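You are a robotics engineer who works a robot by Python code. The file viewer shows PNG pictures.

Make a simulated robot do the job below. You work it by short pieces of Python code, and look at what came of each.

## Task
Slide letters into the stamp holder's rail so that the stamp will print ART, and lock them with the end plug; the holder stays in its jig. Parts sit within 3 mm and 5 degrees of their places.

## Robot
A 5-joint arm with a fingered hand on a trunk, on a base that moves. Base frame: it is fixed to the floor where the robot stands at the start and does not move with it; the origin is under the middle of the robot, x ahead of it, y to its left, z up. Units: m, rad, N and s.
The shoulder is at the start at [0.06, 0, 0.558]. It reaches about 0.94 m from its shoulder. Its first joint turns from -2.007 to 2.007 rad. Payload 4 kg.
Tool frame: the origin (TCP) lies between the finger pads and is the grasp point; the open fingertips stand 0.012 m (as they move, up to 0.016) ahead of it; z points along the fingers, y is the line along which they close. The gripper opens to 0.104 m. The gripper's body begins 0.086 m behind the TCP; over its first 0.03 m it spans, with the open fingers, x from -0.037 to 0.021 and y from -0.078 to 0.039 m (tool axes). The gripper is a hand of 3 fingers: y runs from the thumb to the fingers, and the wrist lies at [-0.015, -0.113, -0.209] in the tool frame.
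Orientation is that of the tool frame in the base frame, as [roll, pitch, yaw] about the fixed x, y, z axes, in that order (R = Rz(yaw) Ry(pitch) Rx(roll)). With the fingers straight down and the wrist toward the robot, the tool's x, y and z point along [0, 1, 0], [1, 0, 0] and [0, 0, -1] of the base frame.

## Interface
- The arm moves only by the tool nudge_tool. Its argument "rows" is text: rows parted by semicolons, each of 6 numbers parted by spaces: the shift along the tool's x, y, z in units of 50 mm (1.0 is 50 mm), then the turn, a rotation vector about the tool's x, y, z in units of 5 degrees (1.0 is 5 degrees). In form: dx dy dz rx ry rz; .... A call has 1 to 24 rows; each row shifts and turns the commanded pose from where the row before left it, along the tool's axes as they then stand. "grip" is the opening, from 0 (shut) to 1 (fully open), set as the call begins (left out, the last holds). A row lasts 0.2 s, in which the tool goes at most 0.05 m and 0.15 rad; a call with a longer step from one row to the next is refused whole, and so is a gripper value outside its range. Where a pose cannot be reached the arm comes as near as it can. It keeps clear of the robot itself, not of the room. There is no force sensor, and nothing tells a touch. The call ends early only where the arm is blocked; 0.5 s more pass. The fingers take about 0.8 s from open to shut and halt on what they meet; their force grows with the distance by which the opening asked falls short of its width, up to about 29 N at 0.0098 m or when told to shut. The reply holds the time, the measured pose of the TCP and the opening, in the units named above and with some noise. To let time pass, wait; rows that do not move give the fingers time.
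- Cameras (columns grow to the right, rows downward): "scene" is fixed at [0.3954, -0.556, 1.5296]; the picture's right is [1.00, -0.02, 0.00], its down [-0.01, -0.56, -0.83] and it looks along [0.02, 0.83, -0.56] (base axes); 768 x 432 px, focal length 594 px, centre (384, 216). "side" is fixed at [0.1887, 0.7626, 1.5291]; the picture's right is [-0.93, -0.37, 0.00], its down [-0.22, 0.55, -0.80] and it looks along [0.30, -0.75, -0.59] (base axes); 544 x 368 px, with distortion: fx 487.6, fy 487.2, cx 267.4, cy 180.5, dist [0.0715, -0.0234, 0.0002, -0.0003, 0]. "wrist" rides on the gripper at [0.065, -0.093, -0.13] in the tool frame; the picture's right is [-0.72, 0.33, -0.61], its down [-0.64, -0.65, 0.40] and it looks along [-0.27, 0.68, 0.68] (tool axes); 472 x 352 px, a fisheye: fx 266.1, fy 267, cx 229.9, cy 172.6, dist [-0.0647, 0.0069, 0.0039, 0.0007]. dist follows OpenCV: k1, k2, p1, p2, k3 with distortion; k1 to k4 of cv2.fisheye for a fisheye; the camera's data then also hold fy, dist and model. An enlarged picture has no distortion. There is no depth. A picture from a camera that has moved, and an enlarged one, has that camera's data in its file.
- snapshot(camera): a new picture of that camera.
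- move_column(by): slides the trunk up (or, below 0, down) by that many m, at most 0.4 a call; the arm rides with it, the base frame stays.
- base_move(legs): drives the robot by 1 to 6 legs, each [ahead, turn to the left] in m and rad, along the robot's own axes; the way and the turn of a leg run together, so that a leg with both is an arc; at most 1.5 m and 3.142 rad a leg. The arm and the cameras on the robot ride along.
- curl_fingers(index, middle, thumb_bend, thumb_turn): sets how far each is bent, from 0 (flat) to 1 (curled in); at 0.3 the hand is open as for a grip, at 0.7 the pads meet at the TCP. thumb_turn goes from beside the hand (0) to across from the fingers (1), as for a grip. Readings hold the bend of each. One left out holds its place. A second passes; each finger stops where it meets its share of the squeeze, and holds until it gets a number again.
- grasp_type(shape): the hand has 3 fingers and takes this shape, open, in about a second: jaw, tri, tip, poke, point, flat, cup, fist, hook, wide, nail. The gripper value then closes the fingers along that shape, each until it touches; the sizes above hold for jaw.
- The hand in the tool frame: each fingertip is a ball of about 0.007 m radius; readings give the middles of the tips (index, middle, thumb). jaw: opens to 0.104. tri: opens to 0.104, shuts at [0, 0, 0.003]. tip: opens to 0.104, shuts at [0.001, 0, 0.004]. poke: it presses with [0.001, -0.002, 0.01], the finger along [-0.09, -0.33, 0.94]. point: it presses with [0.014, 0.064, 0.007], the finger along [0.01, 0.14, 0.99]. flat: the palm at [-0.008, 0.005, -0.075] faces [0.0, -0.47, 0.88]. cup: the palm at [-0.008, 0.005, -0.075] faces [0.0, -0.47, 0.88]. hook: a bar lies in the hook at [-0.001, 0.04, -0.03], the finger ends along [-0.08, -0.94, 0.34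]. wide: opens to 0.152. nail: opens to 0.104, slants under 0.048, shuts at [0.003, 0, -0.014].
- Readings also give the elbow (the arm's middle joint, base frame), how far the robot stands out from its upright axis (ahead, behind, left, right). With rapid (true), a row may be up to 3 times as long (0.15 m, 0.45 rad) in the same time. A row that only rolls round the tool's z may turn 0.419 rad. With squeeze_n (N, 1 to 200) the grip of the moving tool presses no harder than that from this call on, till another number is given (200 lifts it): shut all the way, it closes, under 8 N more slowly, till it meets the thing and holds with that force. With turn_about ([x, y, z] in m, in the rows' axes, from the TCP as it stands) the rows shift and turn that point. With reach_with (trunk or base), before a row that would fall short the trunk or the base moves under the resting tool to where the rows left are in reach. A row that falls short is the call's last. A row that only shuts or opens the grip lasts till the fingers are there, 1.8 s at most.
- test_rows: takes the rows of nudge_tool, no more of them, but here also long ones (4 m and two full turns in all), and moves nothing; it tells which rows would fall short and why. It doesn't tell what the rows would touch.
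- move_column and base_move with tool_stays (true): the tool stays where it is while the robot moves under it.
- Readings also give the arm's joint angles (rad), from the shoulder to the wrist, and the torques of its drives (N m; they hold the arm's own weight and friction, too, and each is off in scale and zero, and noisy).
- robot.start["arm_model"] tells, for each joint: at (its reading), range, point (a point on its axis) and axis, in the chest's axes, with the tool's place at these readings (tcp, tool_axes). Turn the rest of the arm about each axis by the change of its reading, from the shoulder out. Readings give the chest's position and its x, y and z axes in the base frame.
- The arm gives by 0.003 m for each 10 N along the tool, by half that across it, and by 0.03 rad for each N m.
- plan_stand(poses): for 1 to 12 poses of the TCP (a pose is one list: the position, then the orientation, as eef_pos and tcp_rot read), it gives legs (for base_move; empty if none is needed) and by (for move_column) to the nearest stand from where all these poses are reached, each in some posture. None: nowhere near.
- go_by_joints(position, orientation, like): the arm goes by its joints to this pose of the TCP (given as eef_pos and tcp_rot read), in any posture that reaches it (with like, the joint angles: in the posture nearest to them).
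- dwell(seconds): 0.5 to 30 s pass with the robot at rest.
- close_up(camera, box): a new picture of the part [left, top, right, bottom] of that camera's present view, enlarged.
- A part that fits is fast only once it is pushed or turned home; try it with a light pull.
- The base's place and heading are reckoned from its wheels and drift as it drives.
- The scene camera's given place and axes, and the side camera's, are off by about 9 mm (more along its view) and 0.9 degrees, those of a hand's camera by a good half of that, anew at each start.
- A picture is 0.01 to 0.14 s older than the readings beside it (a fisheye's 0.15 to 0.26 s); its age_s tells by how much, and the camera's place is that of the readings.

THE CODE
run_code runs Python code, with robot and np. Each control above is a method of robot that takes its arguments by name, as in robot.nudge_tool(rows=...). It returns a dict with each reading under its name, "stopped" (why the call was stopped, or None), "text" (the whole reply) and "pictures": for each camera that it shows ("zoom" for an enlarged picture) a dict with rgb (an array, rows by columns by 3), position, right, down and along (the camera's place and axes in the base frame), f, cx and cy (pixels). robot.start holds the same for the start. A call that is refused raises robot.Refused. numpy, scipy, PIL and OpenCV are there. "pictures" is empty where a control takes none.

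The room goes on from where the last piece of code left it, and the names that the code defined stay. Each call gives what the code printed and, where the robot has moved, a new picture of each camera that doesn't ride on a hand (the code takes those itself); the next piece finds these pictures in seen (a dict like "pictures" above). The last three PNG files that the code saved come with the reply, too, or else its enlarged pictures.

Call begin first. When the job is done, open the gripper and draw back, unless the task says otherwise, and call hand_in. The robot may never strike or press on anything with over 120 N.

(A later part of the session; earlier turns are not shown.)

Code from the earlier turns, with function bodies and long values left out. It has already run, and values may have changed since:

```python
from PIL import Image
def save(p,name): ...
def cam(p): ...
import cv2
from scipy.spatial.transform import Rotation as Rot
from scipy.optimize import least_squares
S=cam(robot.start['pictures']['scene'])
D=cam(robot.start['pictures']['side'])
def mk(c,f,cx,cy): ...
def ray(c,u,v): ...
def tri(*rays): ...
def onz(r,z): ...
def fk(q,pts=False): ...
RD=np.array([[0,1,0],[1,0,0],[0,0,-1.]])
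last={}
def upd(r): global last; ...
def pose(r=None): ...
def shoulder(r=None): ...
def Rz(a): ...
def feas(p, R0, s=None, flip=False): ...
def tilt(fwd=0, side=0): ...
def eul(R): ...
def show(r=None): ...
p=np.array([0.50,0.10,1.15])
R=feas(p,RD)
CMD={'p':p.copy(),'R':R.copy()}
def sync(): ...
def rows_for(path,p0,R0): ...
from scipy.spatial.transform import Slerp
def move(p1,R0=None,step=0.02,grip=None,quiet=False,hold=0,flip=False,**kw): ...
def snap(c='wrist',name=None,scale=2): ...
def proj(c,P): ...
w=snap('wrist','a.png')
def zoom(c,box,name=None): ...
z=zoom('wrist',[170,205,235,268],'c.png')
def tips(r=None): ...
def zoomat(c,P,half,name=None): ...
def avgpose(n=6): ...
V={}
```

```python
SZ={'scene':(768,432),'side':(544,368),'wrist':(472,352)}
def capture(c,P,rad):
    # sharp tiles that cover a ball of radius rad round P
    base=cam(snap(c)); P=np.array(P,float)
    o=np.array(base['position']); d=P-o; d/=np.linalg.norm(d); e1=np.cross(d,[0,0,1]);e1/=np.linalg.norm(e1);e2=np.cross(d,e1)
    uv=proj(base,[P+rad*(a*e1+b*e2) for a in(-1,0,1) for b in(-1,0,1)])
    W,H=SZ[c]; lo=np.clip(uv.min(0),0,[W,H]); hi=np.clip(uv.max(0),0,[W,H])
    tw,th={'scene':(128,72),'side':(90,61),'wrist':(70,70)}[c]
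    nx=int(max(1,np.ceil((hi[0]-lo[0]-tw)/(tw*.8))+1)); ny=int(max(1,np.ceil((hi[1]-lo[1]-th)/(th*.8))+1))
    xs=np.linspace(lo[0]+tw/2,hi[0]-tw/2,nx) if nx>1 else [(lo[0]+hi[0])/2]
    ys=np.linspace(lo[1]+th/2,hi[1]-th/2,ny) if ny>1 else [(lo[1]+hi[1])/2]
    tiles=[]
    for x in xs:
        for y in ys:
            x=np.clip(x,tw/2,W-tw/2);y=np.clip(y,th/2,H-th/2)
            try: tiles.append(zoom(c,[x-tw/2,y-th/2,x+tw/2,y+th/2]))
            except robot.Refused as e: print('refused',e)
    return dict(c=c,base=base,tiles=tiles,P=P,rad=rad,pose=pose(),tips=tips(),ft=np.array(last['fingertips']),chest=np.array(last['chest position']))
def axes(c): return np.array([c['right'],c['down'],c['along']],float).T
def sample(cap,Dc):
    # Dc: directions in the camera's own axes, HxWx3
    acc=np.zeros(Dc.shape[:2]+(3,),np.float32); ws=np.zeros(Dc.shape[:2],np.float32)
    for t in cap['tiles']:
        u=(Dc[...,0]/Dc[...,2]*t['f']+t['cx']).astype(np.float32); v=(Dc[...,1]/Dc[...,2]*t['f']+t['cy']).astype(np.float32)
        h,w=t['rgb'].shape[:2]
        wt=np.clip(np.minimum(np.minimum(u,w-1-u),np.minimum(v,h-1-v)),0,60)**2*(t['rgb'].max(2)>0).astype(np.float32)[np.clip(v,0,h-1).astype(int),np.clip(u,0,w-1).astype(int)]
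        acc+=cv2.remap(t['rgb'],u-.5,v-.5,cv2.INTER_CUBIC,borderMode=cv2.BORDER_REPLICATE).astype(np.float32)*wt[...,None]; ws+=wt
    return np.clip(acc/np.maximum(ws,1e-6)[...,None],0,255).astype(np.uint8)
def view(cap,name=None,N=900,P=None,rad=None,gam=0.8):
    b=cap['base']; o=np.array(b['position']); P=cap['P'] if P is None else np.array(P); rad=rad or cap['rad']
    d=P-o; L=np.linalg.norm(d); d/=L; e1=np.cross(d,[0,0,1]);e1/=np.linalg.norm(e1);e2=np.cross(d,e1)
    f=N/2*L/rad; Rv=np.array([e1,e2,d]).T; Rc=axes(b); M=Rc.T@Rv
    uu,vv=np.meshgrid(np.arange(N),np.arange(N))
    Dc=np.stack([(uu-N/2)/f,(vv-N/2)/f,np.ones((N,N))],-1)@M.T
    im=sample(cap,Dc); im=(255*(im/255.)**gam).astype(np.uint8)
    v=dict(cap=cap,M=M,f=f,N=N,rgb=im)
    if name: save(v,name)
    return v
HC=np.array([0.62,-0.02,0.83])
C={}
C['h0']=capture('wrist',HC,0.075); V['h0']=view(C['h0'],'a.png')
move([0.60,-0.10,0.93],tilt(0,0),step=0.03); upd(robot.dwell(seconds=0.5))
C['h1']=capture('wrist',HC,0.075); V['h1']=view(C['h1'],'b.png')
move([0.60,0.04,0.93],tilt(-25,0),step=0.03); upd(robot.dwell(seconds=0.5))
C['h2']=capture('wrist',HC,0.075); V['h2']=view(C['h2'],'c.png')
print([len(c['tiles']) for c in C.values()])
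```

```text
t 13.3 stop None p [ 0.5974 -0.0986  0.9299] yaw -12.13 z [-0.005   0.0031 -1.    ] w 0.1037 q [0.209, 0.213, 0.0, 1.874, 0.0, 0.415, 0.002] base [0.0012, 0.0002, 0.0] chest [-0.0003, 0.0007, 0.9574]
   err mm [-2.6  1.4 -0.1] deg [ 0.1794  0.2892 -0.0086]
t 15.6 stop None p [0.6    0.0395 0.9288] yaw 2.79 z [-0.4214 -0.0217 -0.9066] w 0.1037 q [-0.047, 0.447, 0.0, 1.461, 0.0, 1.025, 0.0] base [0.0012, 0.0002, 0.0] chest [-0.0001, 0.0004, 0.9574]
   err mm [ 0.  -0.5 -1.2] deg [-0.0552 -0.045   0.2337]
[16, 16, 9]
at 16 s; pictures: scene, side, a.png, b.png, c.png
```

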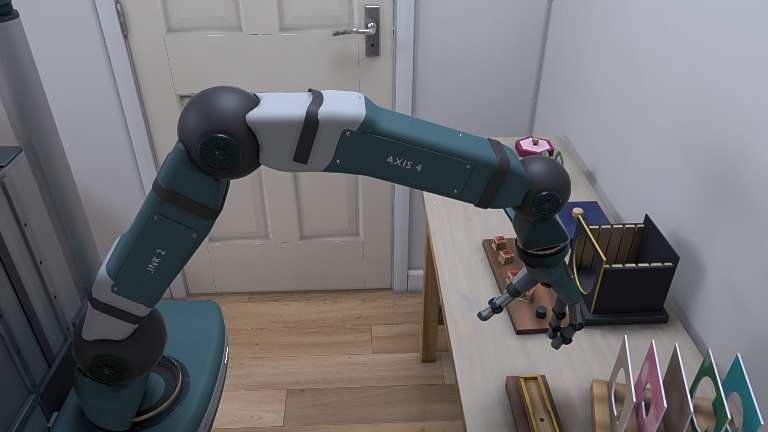

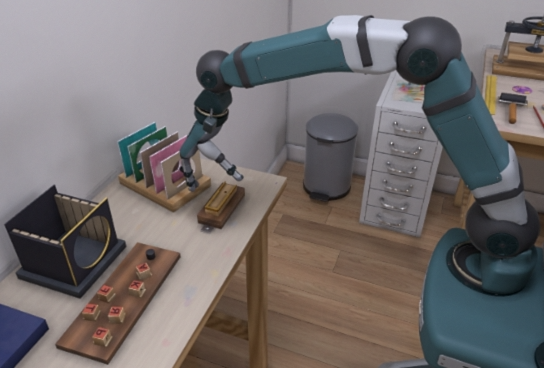

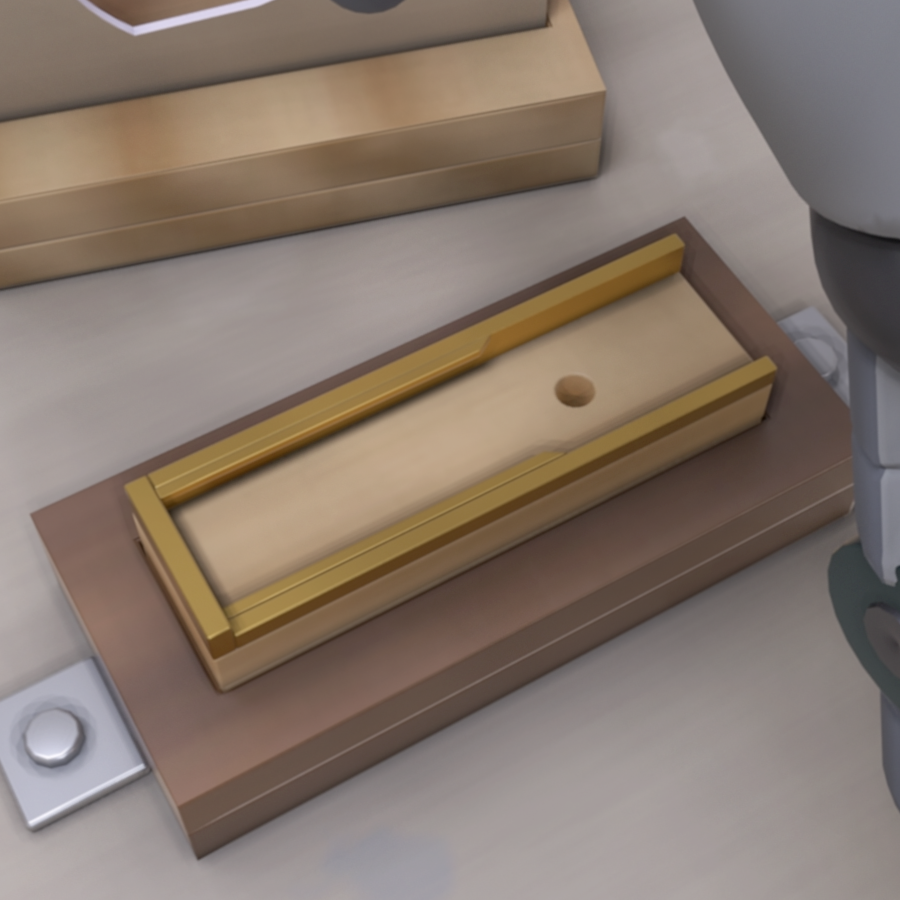

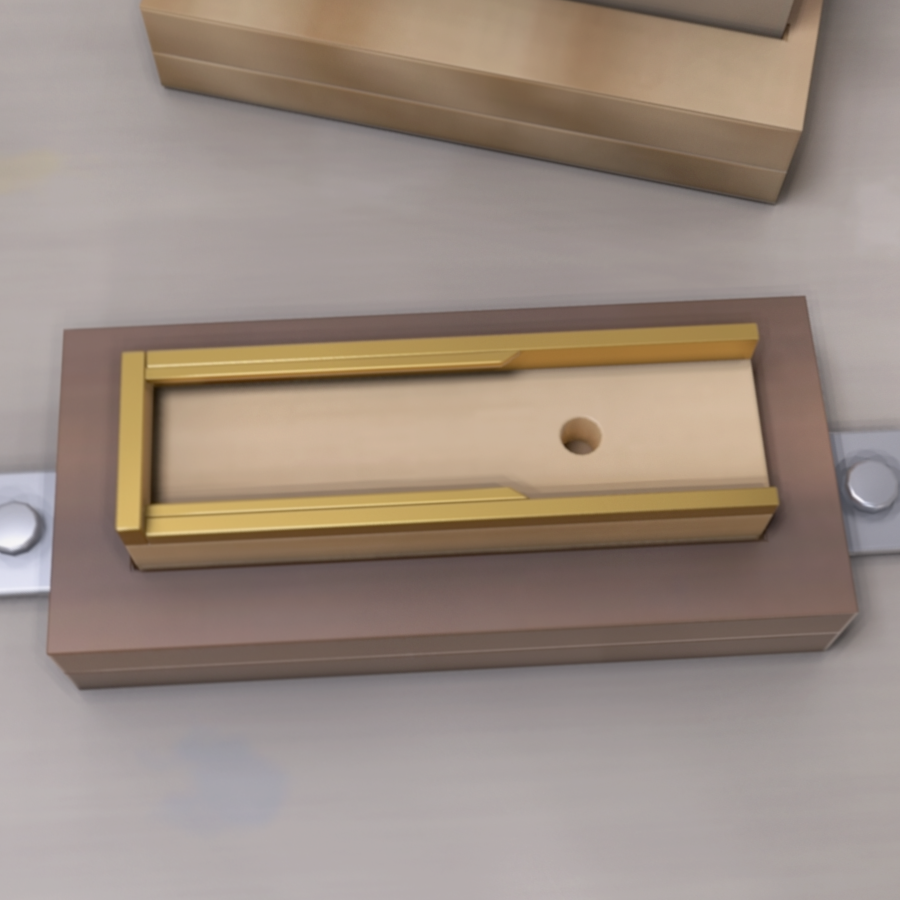

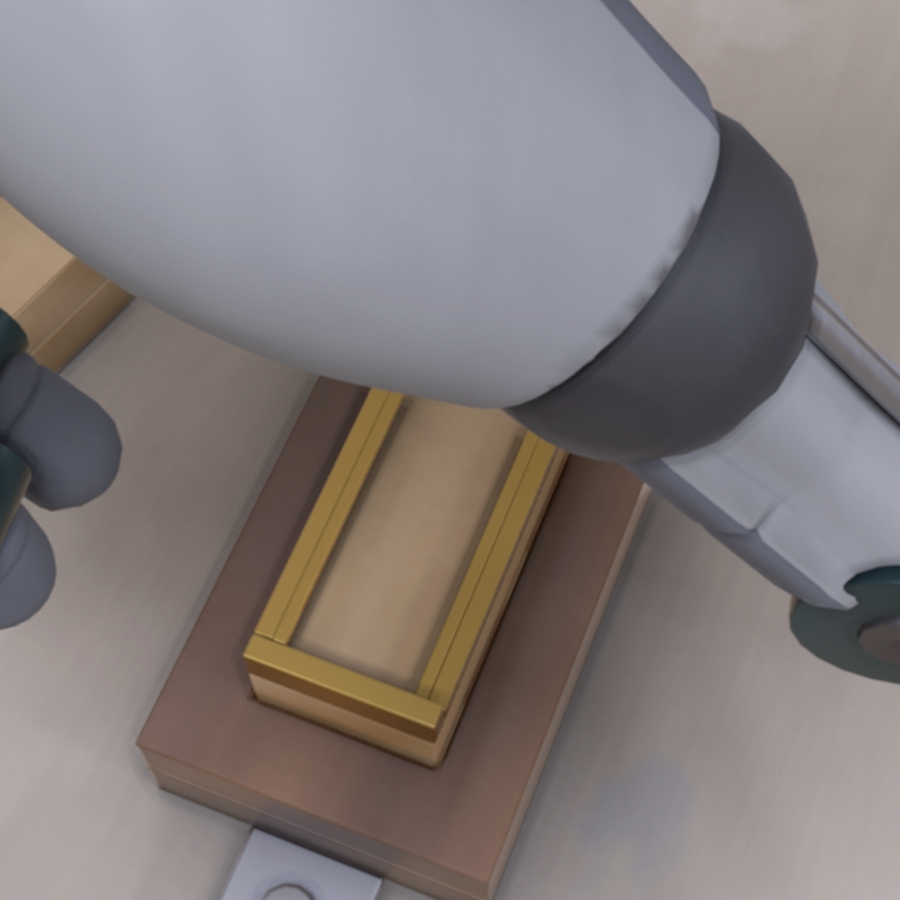

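```python
C['hs']=capture('scene',HC+[0,0.02,0],0.075); V['hs']=view(C['hs'],'b.png')
move([0.59,-0.12,0.93],tilt(-30,0),step=0.03); upd(robot.dwell(seconds=0.7))
C['h3']=capture('wrist',HC,0.08); V['h3']=view(C['h3'],'a.png')
C['hd']=capture('side',HC,0.08); V['hd']=view(C['hd'],'c.png')
```

```text
t 17.7 stop None p [ 0.5907 -0.1206  0.9287] yaw -14.29 z [-0.4857  0.1225 -0.8655] w 0.1037 q [0.251, 0.518, 0.0, 1.351, 0.0, 1.152, -0.002] base [0.0012, 0.0002, 0.0] chest [-0.0001, 0.0007, 0.9574]
   err mm [ 0.7 -0.6 -1.3] deg [-0.0414  0.0694  0.1561]
at 18 s; pictures: scene, side, b.png, a.png, c.png
```

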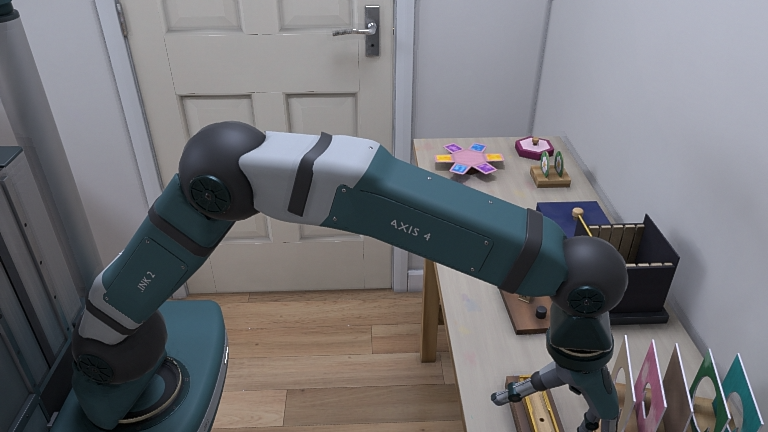

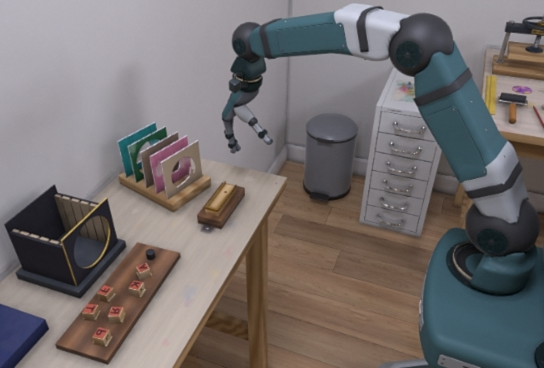

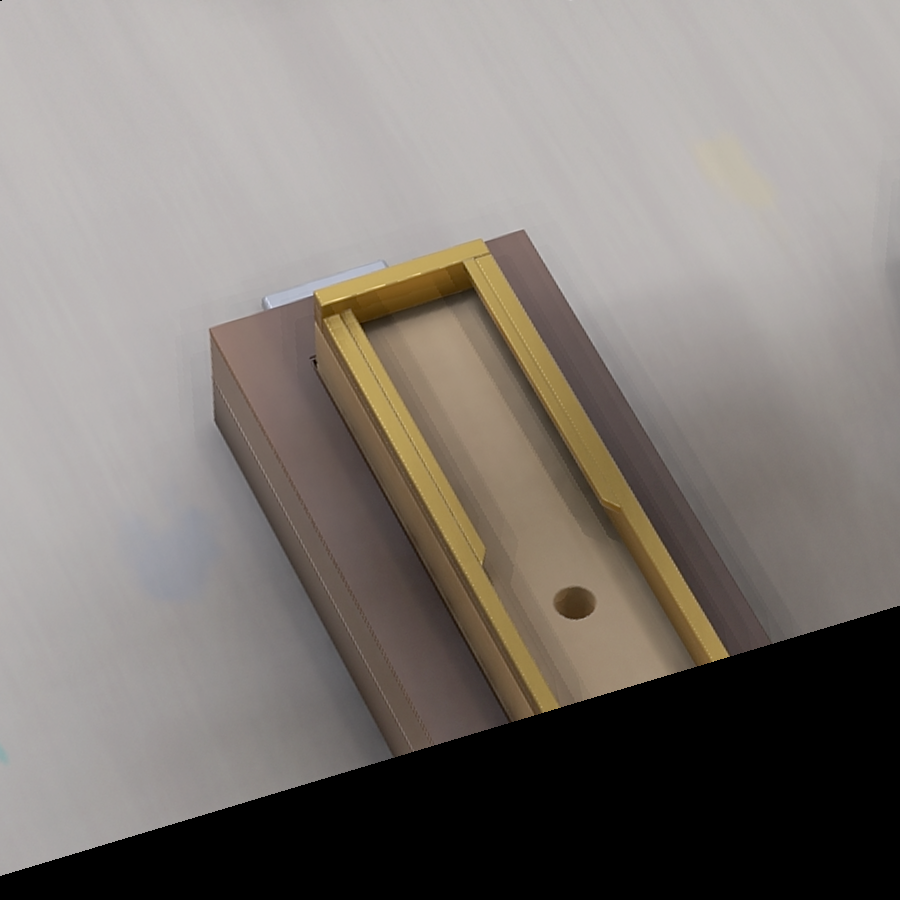

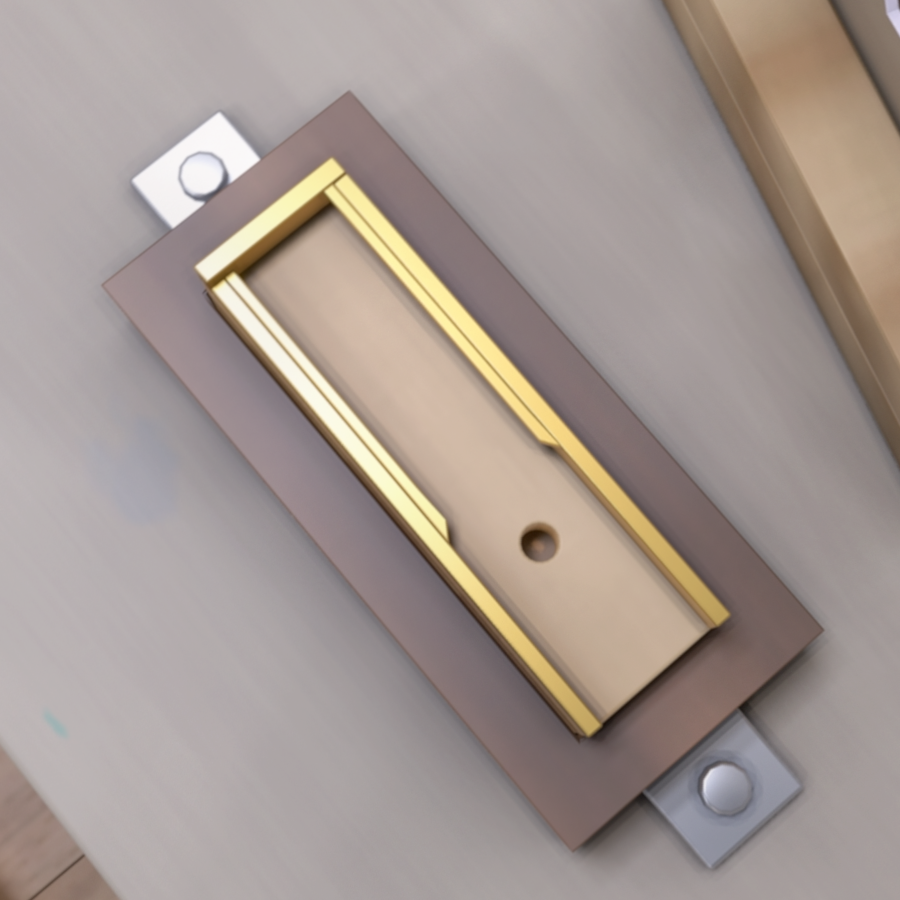

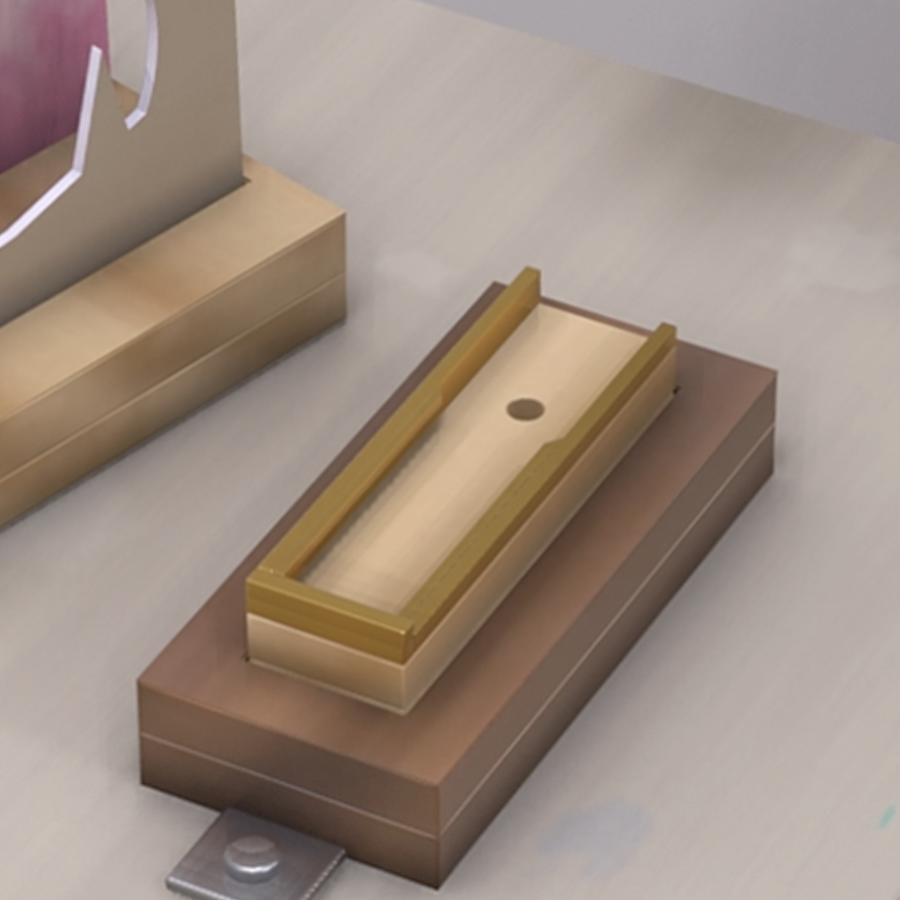

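```python
move([0.56,0.0,0.96],tilt(-10,0),step=0.03)
move([0.60,0.16,0.94],tilt(0,0),step=0.03); upd(robot.dwell(seconds=0.7))
TC=np.array([0.665,0.27,0.815])
C['t0']=capture('wrist',TC,0.13); V['t0']=view(C['t0'],'a.png',N=1100)
move([0.62,0.26,0.94],tilt(-20,0),step=0.03); upd(robot.dwell(seconds=0.7))
C['t1']=capture('wrist',TC+[0,0.02,0],0.13); V['t1']=view(C['t1'],'b.png',N=1100)
```

```text
t 20.0 stop None p [ 0.5608 -0.0021  0.9598] yaw -1.87 z [-0.1736  0.0067 -0.9848] w 0.1037 q [0.033, 0.136, 0.0, 1.834, 0.0, 0.7, 0.0] base [0.0012, 0.0002, 0.0] chest [0.0001, 0.0004, 0.9574]
   err mm [ 0.8 -2.1 -0.2] deg [ 0.0574  0.0016 -0.0916]
t 21.8 stop None p [0.6015 0.1611 0.94  ] yaw 14.79 z [-0.0013  0.0027 -1.    ] w 0.1037 q [-0.262, 0.246, 0.0, 1.799, 0.0, 0.45, 0.005] base [0.0012, 0.0002, 0.0] chest [-0.0001, 0.0006, 0.9574]
   err mm [1.5 1.1 0. ] deg [ 0.1574  0.0769 -0.1373]
t 24.0 stop None p [0.6199 0.2592 0.9392] yaw 23.45 z [-0.3185 -0.1381 -0.9378] w 0.1037 q [-0.41, 0.627, 0.0, 1.148, 0.0, 1.075, 0.0] base [0.0012, 0.0002, 0.0] chest [-0.0002, 0.0005, 0.9574]
   err mm [-0.1 -0.8 -0.8] deg [-0.126   0.2905 -0.0029]
at 25 s; pictures: scene, side, a.png, b.png
```

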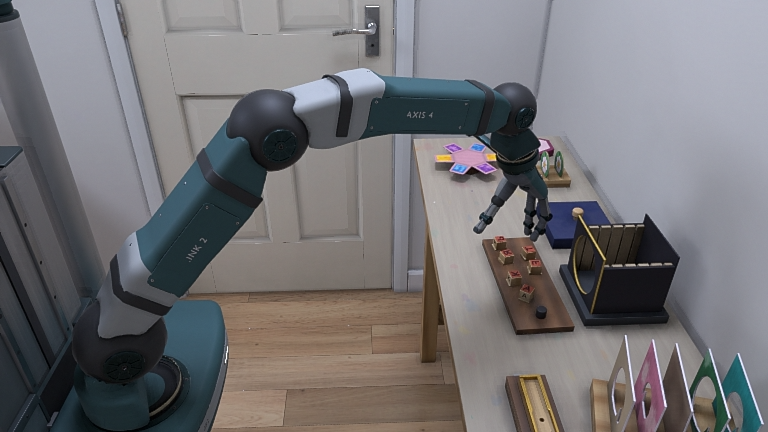

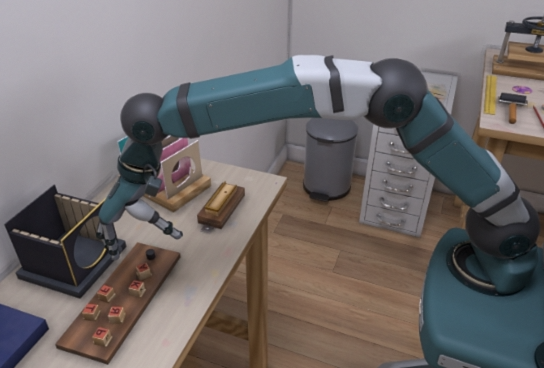

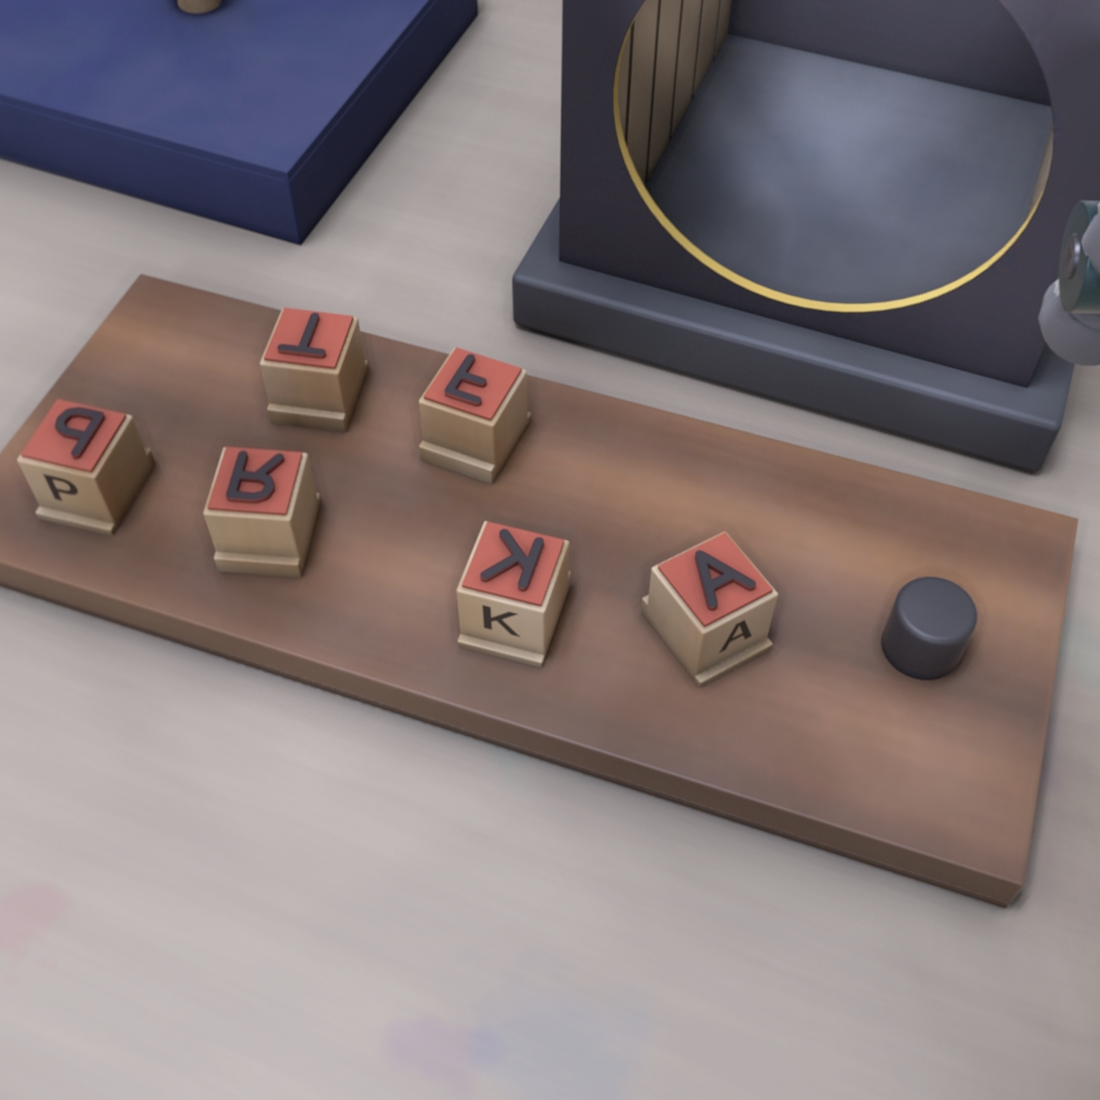

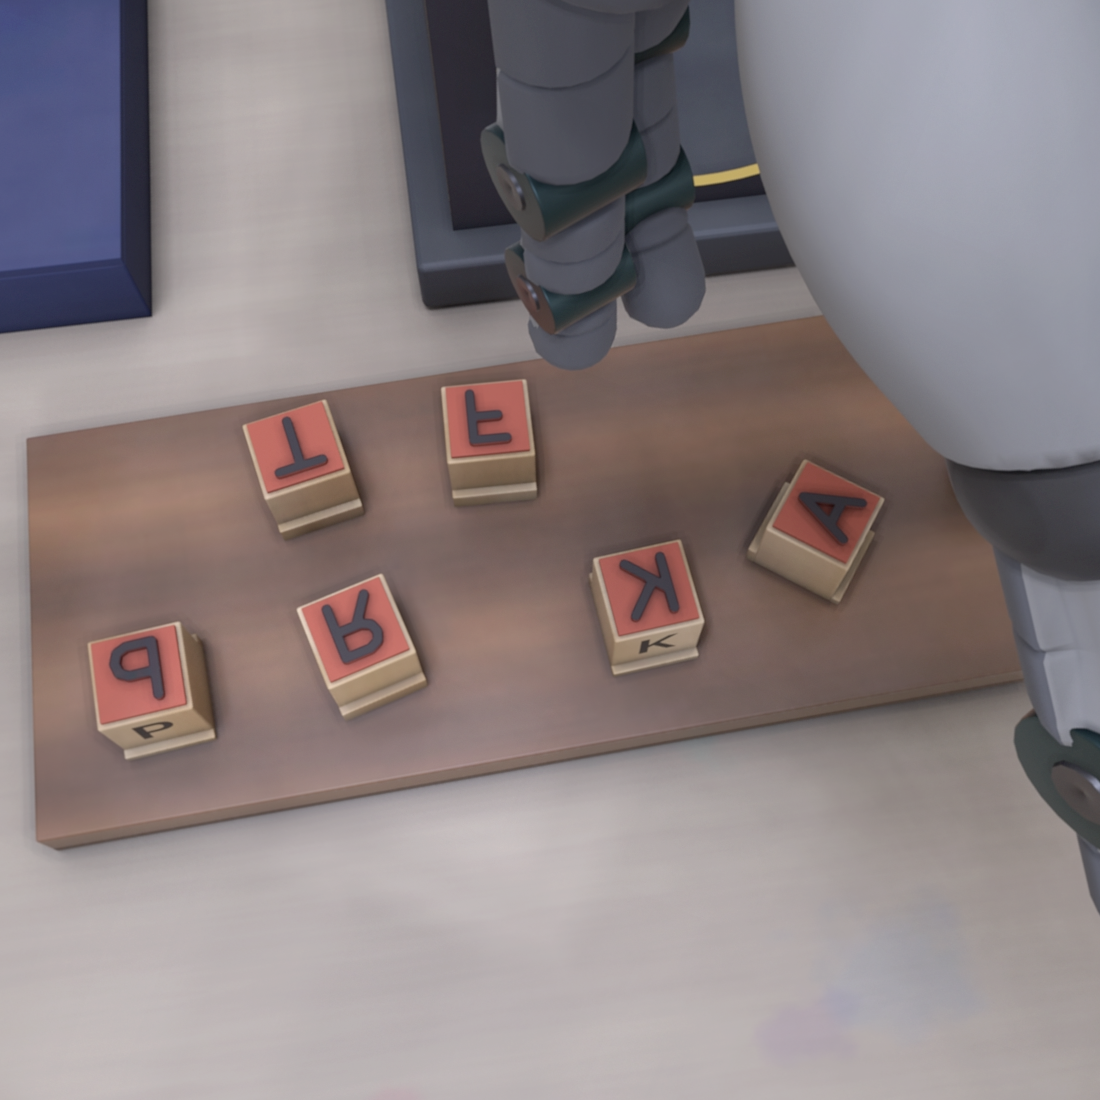

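```python
C['ts']=capture('scene',TC+[0,0.02,0],0.12); V['ts']=view(C['ts'],'a.png',N=1000)
C['td']=capture('side',TC+[0,0.02,0],0.15); V['td']=view(C['td'],'b.png',N=1000)
```

```text
at 25 s; pictures: a.png, b.png
```

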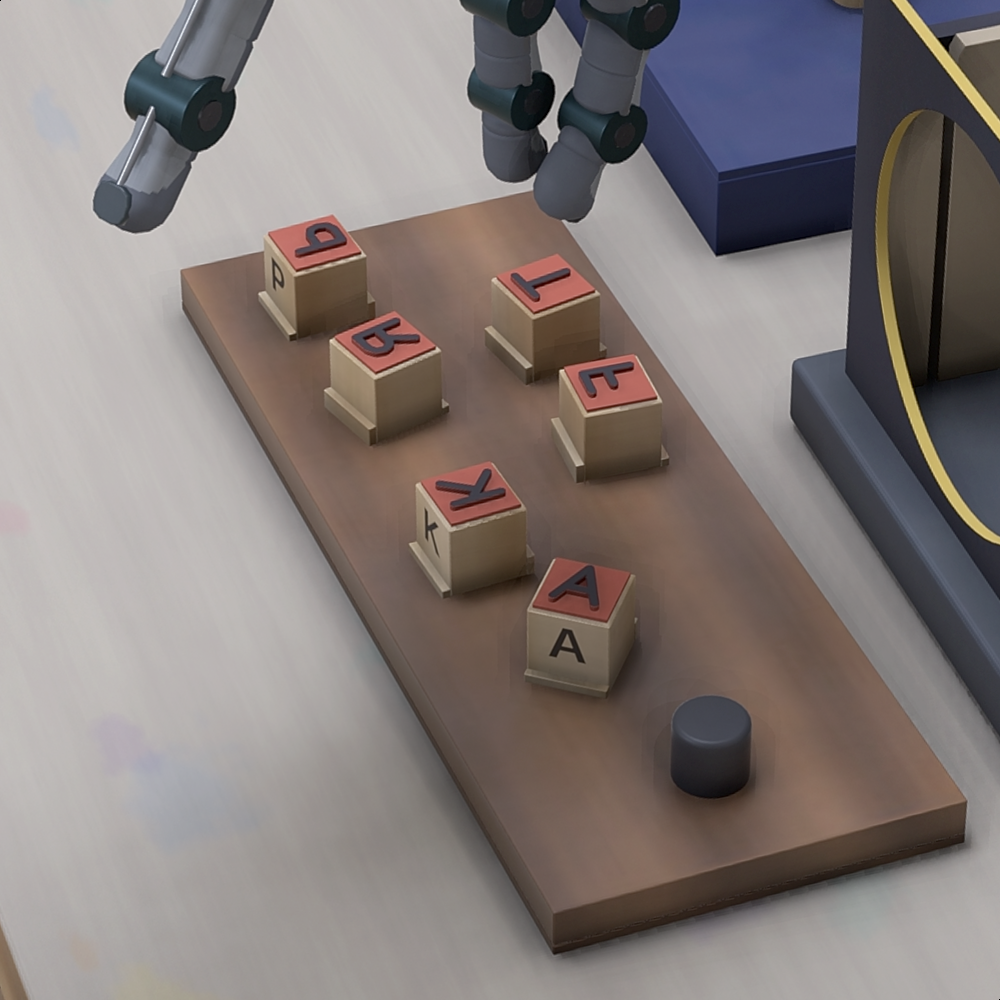

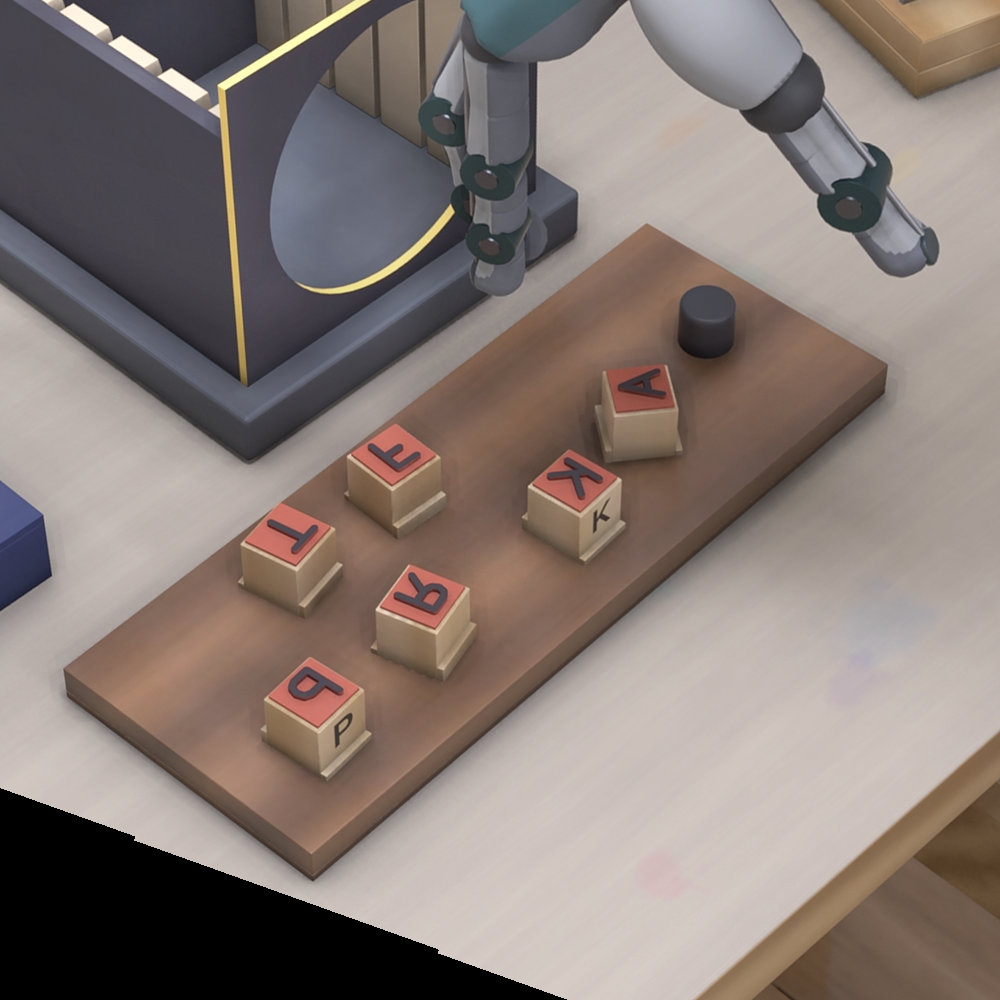

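```python
OBS={
'h0':dict(J1=(176,807),J2=(32,515),J3=(685,217),J1b=(198,859),E1=(211,638),E2=(126,486),O1=(777,368),O2=(676,234),H=(574.5,390.5)),
'h1':dict(J1=(47,653),J2=(64,330),J3=(806,296),J4=(858,612),J1b=(80,689),E1=(117,529),E2=(122,352),O1=(778,504),O2=(757,323),H=(580.5,436)),
'h2':dict(J1=(489,882),J2=(137,744),E1=(437,729),E2=(244,656),f1=(75,462)),
'h3':dict(J1=(103,286),J2=(349,91),J3=(824,630),J4=(574,850),E1=(195,267),E2=(332,158),O1=(588,737),O2=(730,616),H=(539.5,541.5)),
'hs':dict(J1=(209,329),J2=(524,230),J1b=(215,422),E1=(314,292),E2=(482,239),H=(574.5,602.5)),
'hd':dict(J1=(439,785),J2=(138,682),J3=(496,282),J4=(777,371),J1b=(438,888),E1=(406,632),E2=(247,580),O1=(676,327),O2=(527,266),H=(525.5,409)),
't0':dict(T1=(1023,885),T2=(1077,519),T3=(141,274),PL=(935,606),BB=(301,244),Ka=(461,585),Kb=(541,605)),
't1':dict(T3=(27,438),T4=(37,839),BB=(151,316),f0=(572,328),f1=(665,288),Ka=(619,635),Kb=(699,617)),
'ts':dict(T1=(553,914),T2=(966,802),T4=(181,270),PL=(711,720),BB=(717,255),f2=(140,205),f1=(563,190),f0=(510,155),Ka=(419,481),Kb=(451,525)),
'td':dict(T1=(887,364),T2=(647,224),T3=(65,669),T4=(313,853),PL=(707,304),BB=(51,575),f0=(497,273),f2=(908,250),Ka=(581,509),Kb=(617,479)),
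}
CAL={k:np.zeros(6) for k in SZ}
def vcam(v,cal=None,ex=None):
    cap=v['cap']; b=cap['base']; x=(cal or CAL)[cap['c']]
    if ex is not None: x=x+ex
    Rc=axes(b); o=np.array(b['position'])+Rc@x[:3]; Rc=Rc@Rot.from_rotvec(x[3:]).as_matrix(); Rv=Rc@v['M']
    return dict(position=o,right=Rv[:,0],down=Rv[:,1],along=Rv[:,2],f=v['f'],cx=v['N']/2,cy=v['N']/2)
def vray(k,u,v): return ray(vcam(V[k] if isinstance(k,str) else k),u,v)
def bundle():
    global PTS
    names=sorted({n for o in OBS.values() for n in o if n[0]!='f'})
    P0=np.array([tri(*[vray(k,*o[n]) for k,o in OBS.items() if n in o])[0] for n in names])
    wv=[k for k in OBS if V[k]['cap']['c']=='wrist']
    def res(x,pr=False):
        cal=dict(zip(SZ,x[:18].reshape(3,6))); P=dict(zip(names,x[18:18+3*len(names)].reshape(-1,3))); ex=dict(zip(wv,x[18+3*len(names):].reshape(-1,6)))
        r=[]
        for k,o in OBS.items():
            c=vcam(V[k],cal,ex.get(k)); e=[]
            for n,uv in o.items():
                X=V[k]['cap']['tips'][int(n[1])] if n[0]=='f' else P[n]
                d=(proj(c,X)[0]-uv)*np.linalg.norm(X-c['position'])/c['f']*1000
                r+=list(d/(1.0 if n[0]=='f' else 0.25)); e.append('%s %.1f %.1f'%(n,*d))
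            if pr: print(k,' | '.join(e))
        for k in SZ: r+=list(cal[k]/np.r_[[0.008]*3,[0.012]*3])
        for k in wv: r+=list(ex[k]/np.r_[[0.0002]*3,[0.0007]*3])
        for a,b in [('J1','J2'),('J1','J3'),('J1','J4'),('T1','T2'),('T1','T3'),('T1','T4'),('BB','J1b')]: r.append((P[a][2]-P[b][2])/0.0003)
        return np.array(r)
    x0=np.r_[np.concatenate([CAL[k] for k in SZ]),P0.ravel(),np.zeros(6*len(wv))]
    s=least_squares(res,x0,loss='soft_l1',x_scale=0.001); res(s.x,True)
    cov=np.linalg.inv(s.jac.T@s.jac); sd=np.sqrt(np.diag(cov))
    for i,k in enumerate(SZ): CAL[k]=s.x[6*i:6*i+6]; print(k,CAL[k],sd[6*i:6*i+6])
    PTS=dict(zip(names,s.x[18:18+3*len(names)].reshape(-1,3)))
    for i,n in enumerate(names): print(n,PTS[n],sd[18+3*i:21+3*i])
bundle()
```

```text
h0 J1 0.3 -0.1 | J2 -0.2 0.0 | J3 0.1 0.0 | J1b 0.1 -0.1 | E1 -0.2 -0.0 | E2 -0.2 -0.1 | O1 -0.0 0.1 | O2 0.0 -0.0 | H 0.0 0.0
h1 J1 -0.0 -0.0 | J2 0.1 0.0 | J3 -0.0 0.1 | J4 0.0 -0.1 | J1b 0.0 -0.0 | E1 0.0 0.0 | E2 0.1 0.0 | O1 0.1 0.0 | O2 0.0 0.1 | H -0.1 -0.1
h2 J1 0.0 0.2 | J2 -0.1 0.1 | E1 -0.1 -0.3 | E2 -0.0 -0.0 | f1 -0.9 -1.7
h3 J1 -0.1 -0.1 | J2 0.1 0.1 | J3 -0.0 0.1 | J4 -0.2 0.1 | E1 -0.1 0.1 | E2 0.1 -0.1 | O1 0.0 -0.2 | O2 0.1 -0.2 | H -0.1 0.0
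hs J1 0.0 0.1 | J2 -0.2 0.1 | J1b -0.0 -0.1 | E1 -0.1 0.0 | E2 -0.2 0.0 | H 0.1 0.0
hd J1 -0.1 0.0 | J2 -0.1 -0.2 | J3 -0.4 -0.1 | J4 -0.0 -0.0 | J1b 0.0 0.2 | E1 -0.0 0.1 | E2 0.1 0.0 | O1 0.1 -0.0 | O2 0.1 -0.0 | H 0.1 -0.0
t0 T1 0.0 0.1 | T2 0.1 -0.0 | T3 -0.1 -0.0 | PL 0.0 0.2 | BB -0.1 0.0 | Ka -0.0 -0.2 | Kb -0.2 -0.1
t1 T3 0.2 0.0 | T4 0.1 0.0 | BB 0.1 -0.4 | f0 1.6 0.9 | f1 -0.6 -0.1 | Ka 0.0 0.0 | Kb -0.2 0.1
ts T1 0.3 -0.1 | T2 -0.1 -0.0 | T4 -0.2 -0.0 | PL 0.1 -0.1 | BB -0.1 0.0 | f2 -0.8 -1.0 | f1 -0.3 -0.1 | f0 -0.3 0.6 | Ka 0.2 -0.0 | Kb 0.1 0.2
td T1 0.1 0.2 | T2 -0.1 0.1 | T3 -0.1 -0.1 | T4 -0.2 -0.1 | PL -0.0 0.0 | BB 0.0 0.1 | f0 3.4 -0.4 | f2 -1.2 0.1 | Ka 0.3 0.2 | Kb 0.2 -0.4
scene [-0.      0.0106 -0.0053  0.0093 -0.0016 -0.0037] [0.0026 0.0026 0.0024 0.0023 0.0022 0.0025]
side [ 0.0056 -0.0045  0.0065  0.005  -0.0113 -0.0053] [0.003  0.0026 0.0019 0.0023 0.0027 0.0022]
wrist [ 0.0016  0.0006  0.0036  0.0159  0.0042 -0.0066] [0.0008 0.0008 0.0005 0.0028 0.0027 0.0015]
BB [0.7557 0.3904 0.8001] [0.0008 0.001  0.0007]
E1 [0.6074 0.0287 0.8415] [0.0005 0.0006 0.0006]
E2 [0.6382 0.0297 0.8413] [0.0006 0.0006 0.0006]
H [ 0.6247 -0.0445  0.834 ] [0.0006 0.0007 0.0006]
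J1 [0.5932 0.0426 0.8238] [0.0005 0.0006 0.0006]
J1b [0.5934 0.0425 0.8001] [0.0005 0.0006 0.0007]
J2 [0.652  0.0442 0.8238] [0.0006 0.0007 0.0006]
J3 [ 0.6554 -0.0878  0.8237] [0.0007 0.0007 0.0007]
J4 [ 0.5967 -0.0891  0.8237] [0.0006 0.0007 0.0007]
Ka [0.6412 0.2797 0.8343] [0.0006 0.0007 0.0006]
Kb [0.6437 0.2622 0.8334] [0.0005 0.0007 0.0007]
O1 [ 0.6102 -0.0747  0.8382] [0.0006 0.0007 0.0007]
O2 [ 0.6408 -0.074   0.8413] [0.0006 0.0007 0.0007]
PL [0.6806 0.1846 0.8284] [0.0006 0.0007 0.0006]
T1 [0.633  0.1512 0.8125] [0.0006 0.0006 0.0006]
T2 [0.732  0.158  0.8125] [0.0007 0.0008 0.0006]
T3 [0.7148 0.4166 0.8124] [0.0007 0.0009 0.0007]
T4 [0.6156 0.4096 0.8124] [0.0006 0.0008 0.0007]
at 25 s; pictures: none, as the robot has not moved
```

```python
def ccam(cap):
    b=cap['base']; x=CAL[cap['c']]; Rc=axes(b); return np.array(b['position'])+Rc@x[:3], Rc@Rot.from_rotvec(x[3:]).as_matrix()
def ortho(cap,ctr,z,w,h,ppm=10,name=None,yaw=0,grid=0.01,gam=0.8):
    # picture: up = +x (turned by yaw), right = -y ; ppm px per mm
    o,Rc=ccam(cap); W=int(w*1000*ppm);H=int(h*1000*ppm)
    ex=np.array([np.cos(yaw),np.sin(yaw),0]); ey=np.array([-np.sin(yaw),np.cos(yaw),0]); c=np.array([ctr[0],ctr[1],z])
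    uu,vv=np.meshgrid(np.arange(W),np.arange(H))
    P=c-ey*((uu-W/2)/ppm/1000)[...,None]-ex*((vv-H/2)/ppm/1000)[...,None]
    im=sample(cap,(P-o)@Rc); im=(255*(im/255.)**gam).astype(np.uint8)
    if name: Image.fromarray(im).save(name)
    return im,(lambda u,v: c-ey*(u-W/2)/ppm/1000-ex*(v-H/2)/ppm/1000)
hy=np.arctan2(*(PTS['J2']-PTS['J3']+PTS['J1']-PTS['J4'])[[0,1]])*-1; print(np.degrees(hy))
im,f=ortho(C['h3'],[0.624,-0.0225],0.8405,0.115,0.045,10,'a.png',hy)
im2,f2=ortho(C['h1'],[0.624,-0.0225],0.8405,0.115,0.045,10,None,hy)
Image.fromarray(np.vstack([im,im2])).save('a.png')
im,f3=ortho(C['t1'],[0.675,0.305],0.8325,0.2,0.1,6,'b.png')
view(C['t0'],'c.png',P=[0.666,0.231,0.822],rad=0.025,N=800);
```

```text
1.5097610959383174
at 25 s; pictures: a.png, b.png, c.png
```

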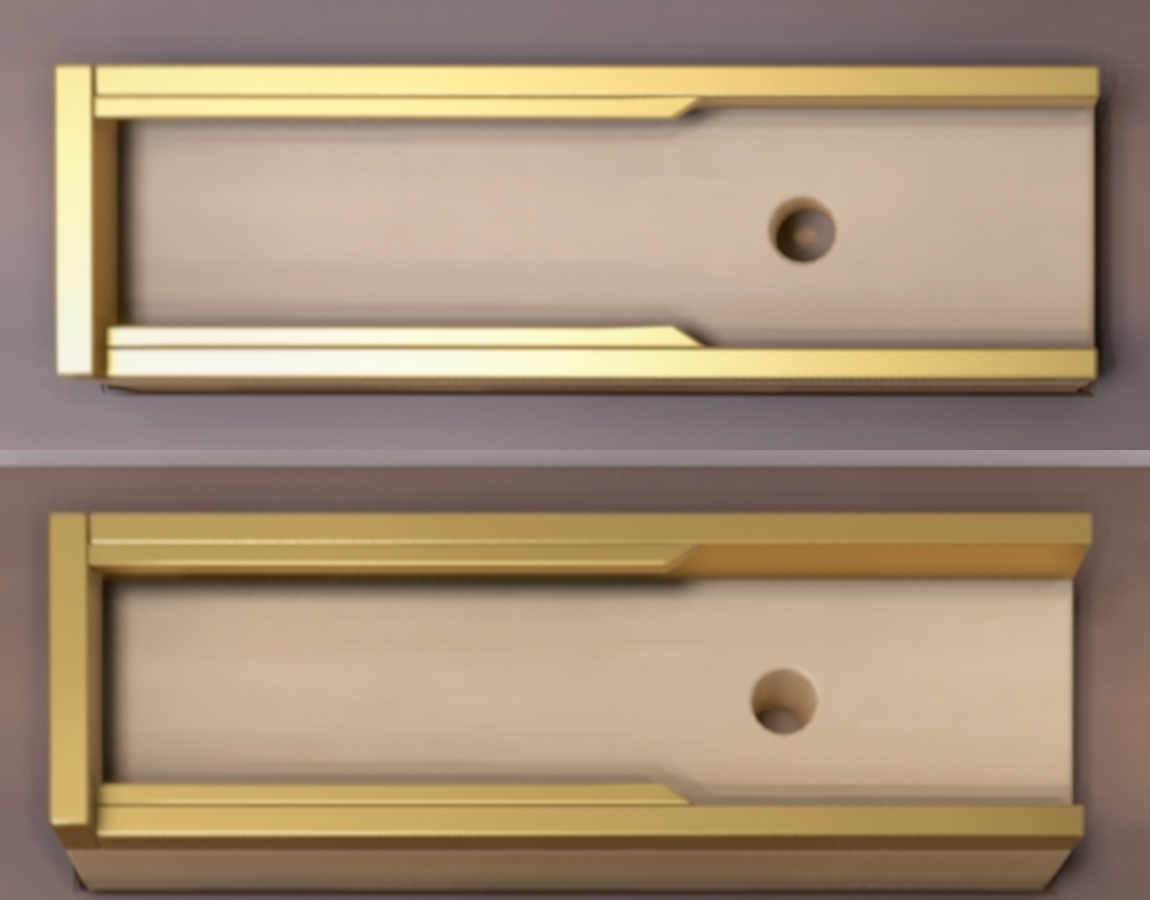

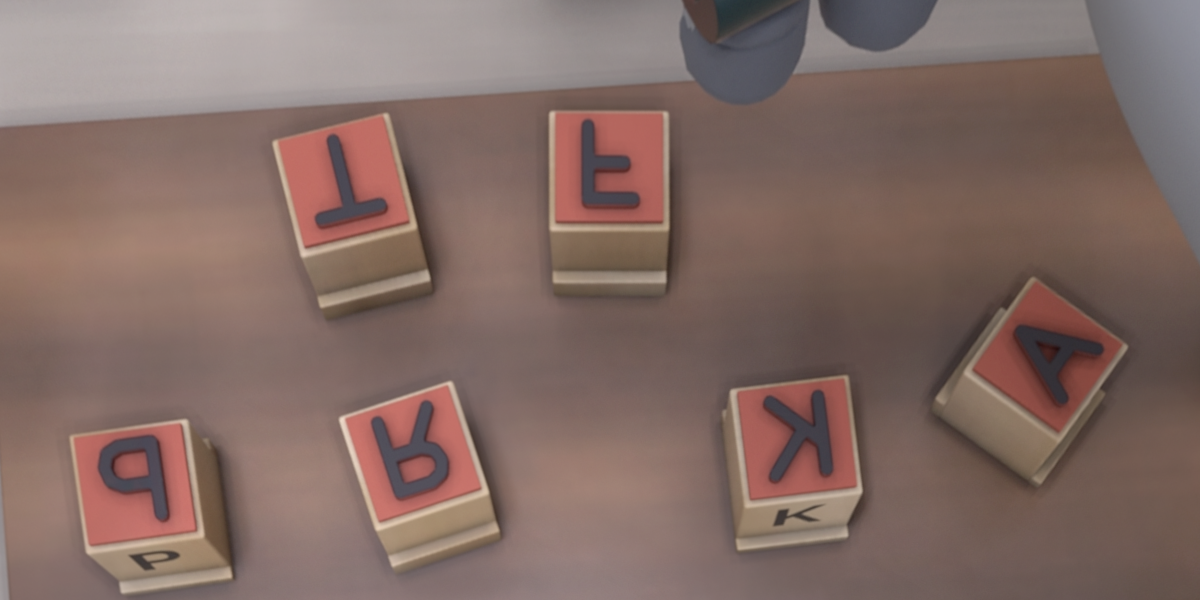

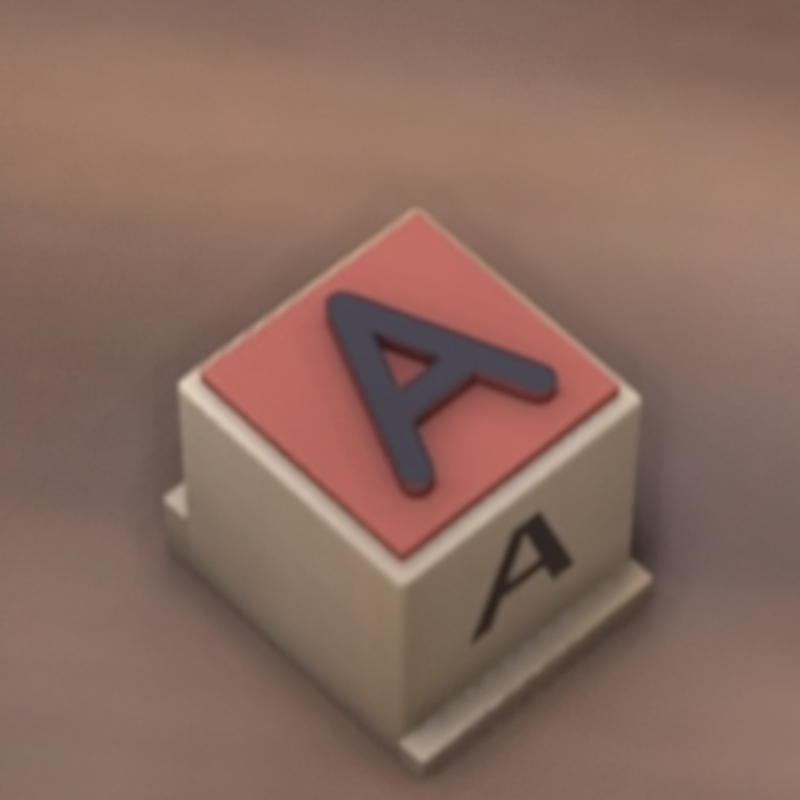

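```python
move([0.56,0.12,0.94],RD,step=0.03)
upd(robot.grasp_type(shape='tip')); print(last['gripper_width'],last['bend'],last['fingertips'])
for g in (0.6,0.4,0.3,0.19,0.15):
    move(CMD['p'],grip=g,quiet=True,hold=2); print(g,last['gripper_width'],last['bend'],last['fingertips'])
view(capture('scene',pose()[0]+[0,0,0.02],0.06),'a.png',N=700);
view(capture('wrist',pose()[0]+[0,0,0.01],0.05),'b.png',N=700);
view(capture('side',pose()[0]+[0,0,0.02],0.06),'c.png',N=700);
```

```text
t 26.4 stop None p [0.5578 0.1201 0.9391] yaw 11.64 z [ 0.0029  0.0037 -1.    ] w 0.1037 q [-0.208, 0.106, 0.0, 1.984, 0.0, 0.403, 0.005] base [0.0012, 0.0002, 0.0] chest [-0.0002, 0.0005, 0.9574]
   err mm [-2.2  0.1 -0.9] deg [ 0.21   -0.1667 -0.1028]
0.1034 [0.31, 0.92, 0.3, 0.97] [[0.0009, 0.0583, 0.0033], [-0.0092, -0.0032, -0.0456], [-0.0002, -0.0588, 0.0024]]
0.6 0.0625 [0.46, 0.93, 0.46, 1.0] [[0.0003, 0.0379, 0.0039], [-0.0088, -0.0045, -0.0474], [0.0001, -0.039, 0.0029]]
0.4 0.0402 [0.54, 0.93, 0.55, 1.0] [[0.0005, 0.0278, 0.004], [-0.0088, -0.0045, -0.0474], [0.0005, -0.0274, 0.0029]]
0.3 0.032 [0.58, 0.93, 0.57, 1.0] [[-0.0004, 0.0221, 0.0027], [-0.0088, -0.0045, -0.0474], [-0.0002, -0.0234, 0.0025]]
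0.19 0.0185 [0.62, 0.93, 0.63, 1.0] [[0.0011, 0.0161, 0.0036], [-0.0088, -0.0045, -0.0474], [0.0005, -0.0182, 0.0031]]
0.15 0.0119 [0.64, 0.93, 0.65, 1.0] [[0.0, 0.0137, 0.0037], [-0.0088, -0.0045, -0.0474], [0.0001, -0.015, 0.0022]]
at 34 s; pictures: scene, side, a.png, b.png, c.png
```

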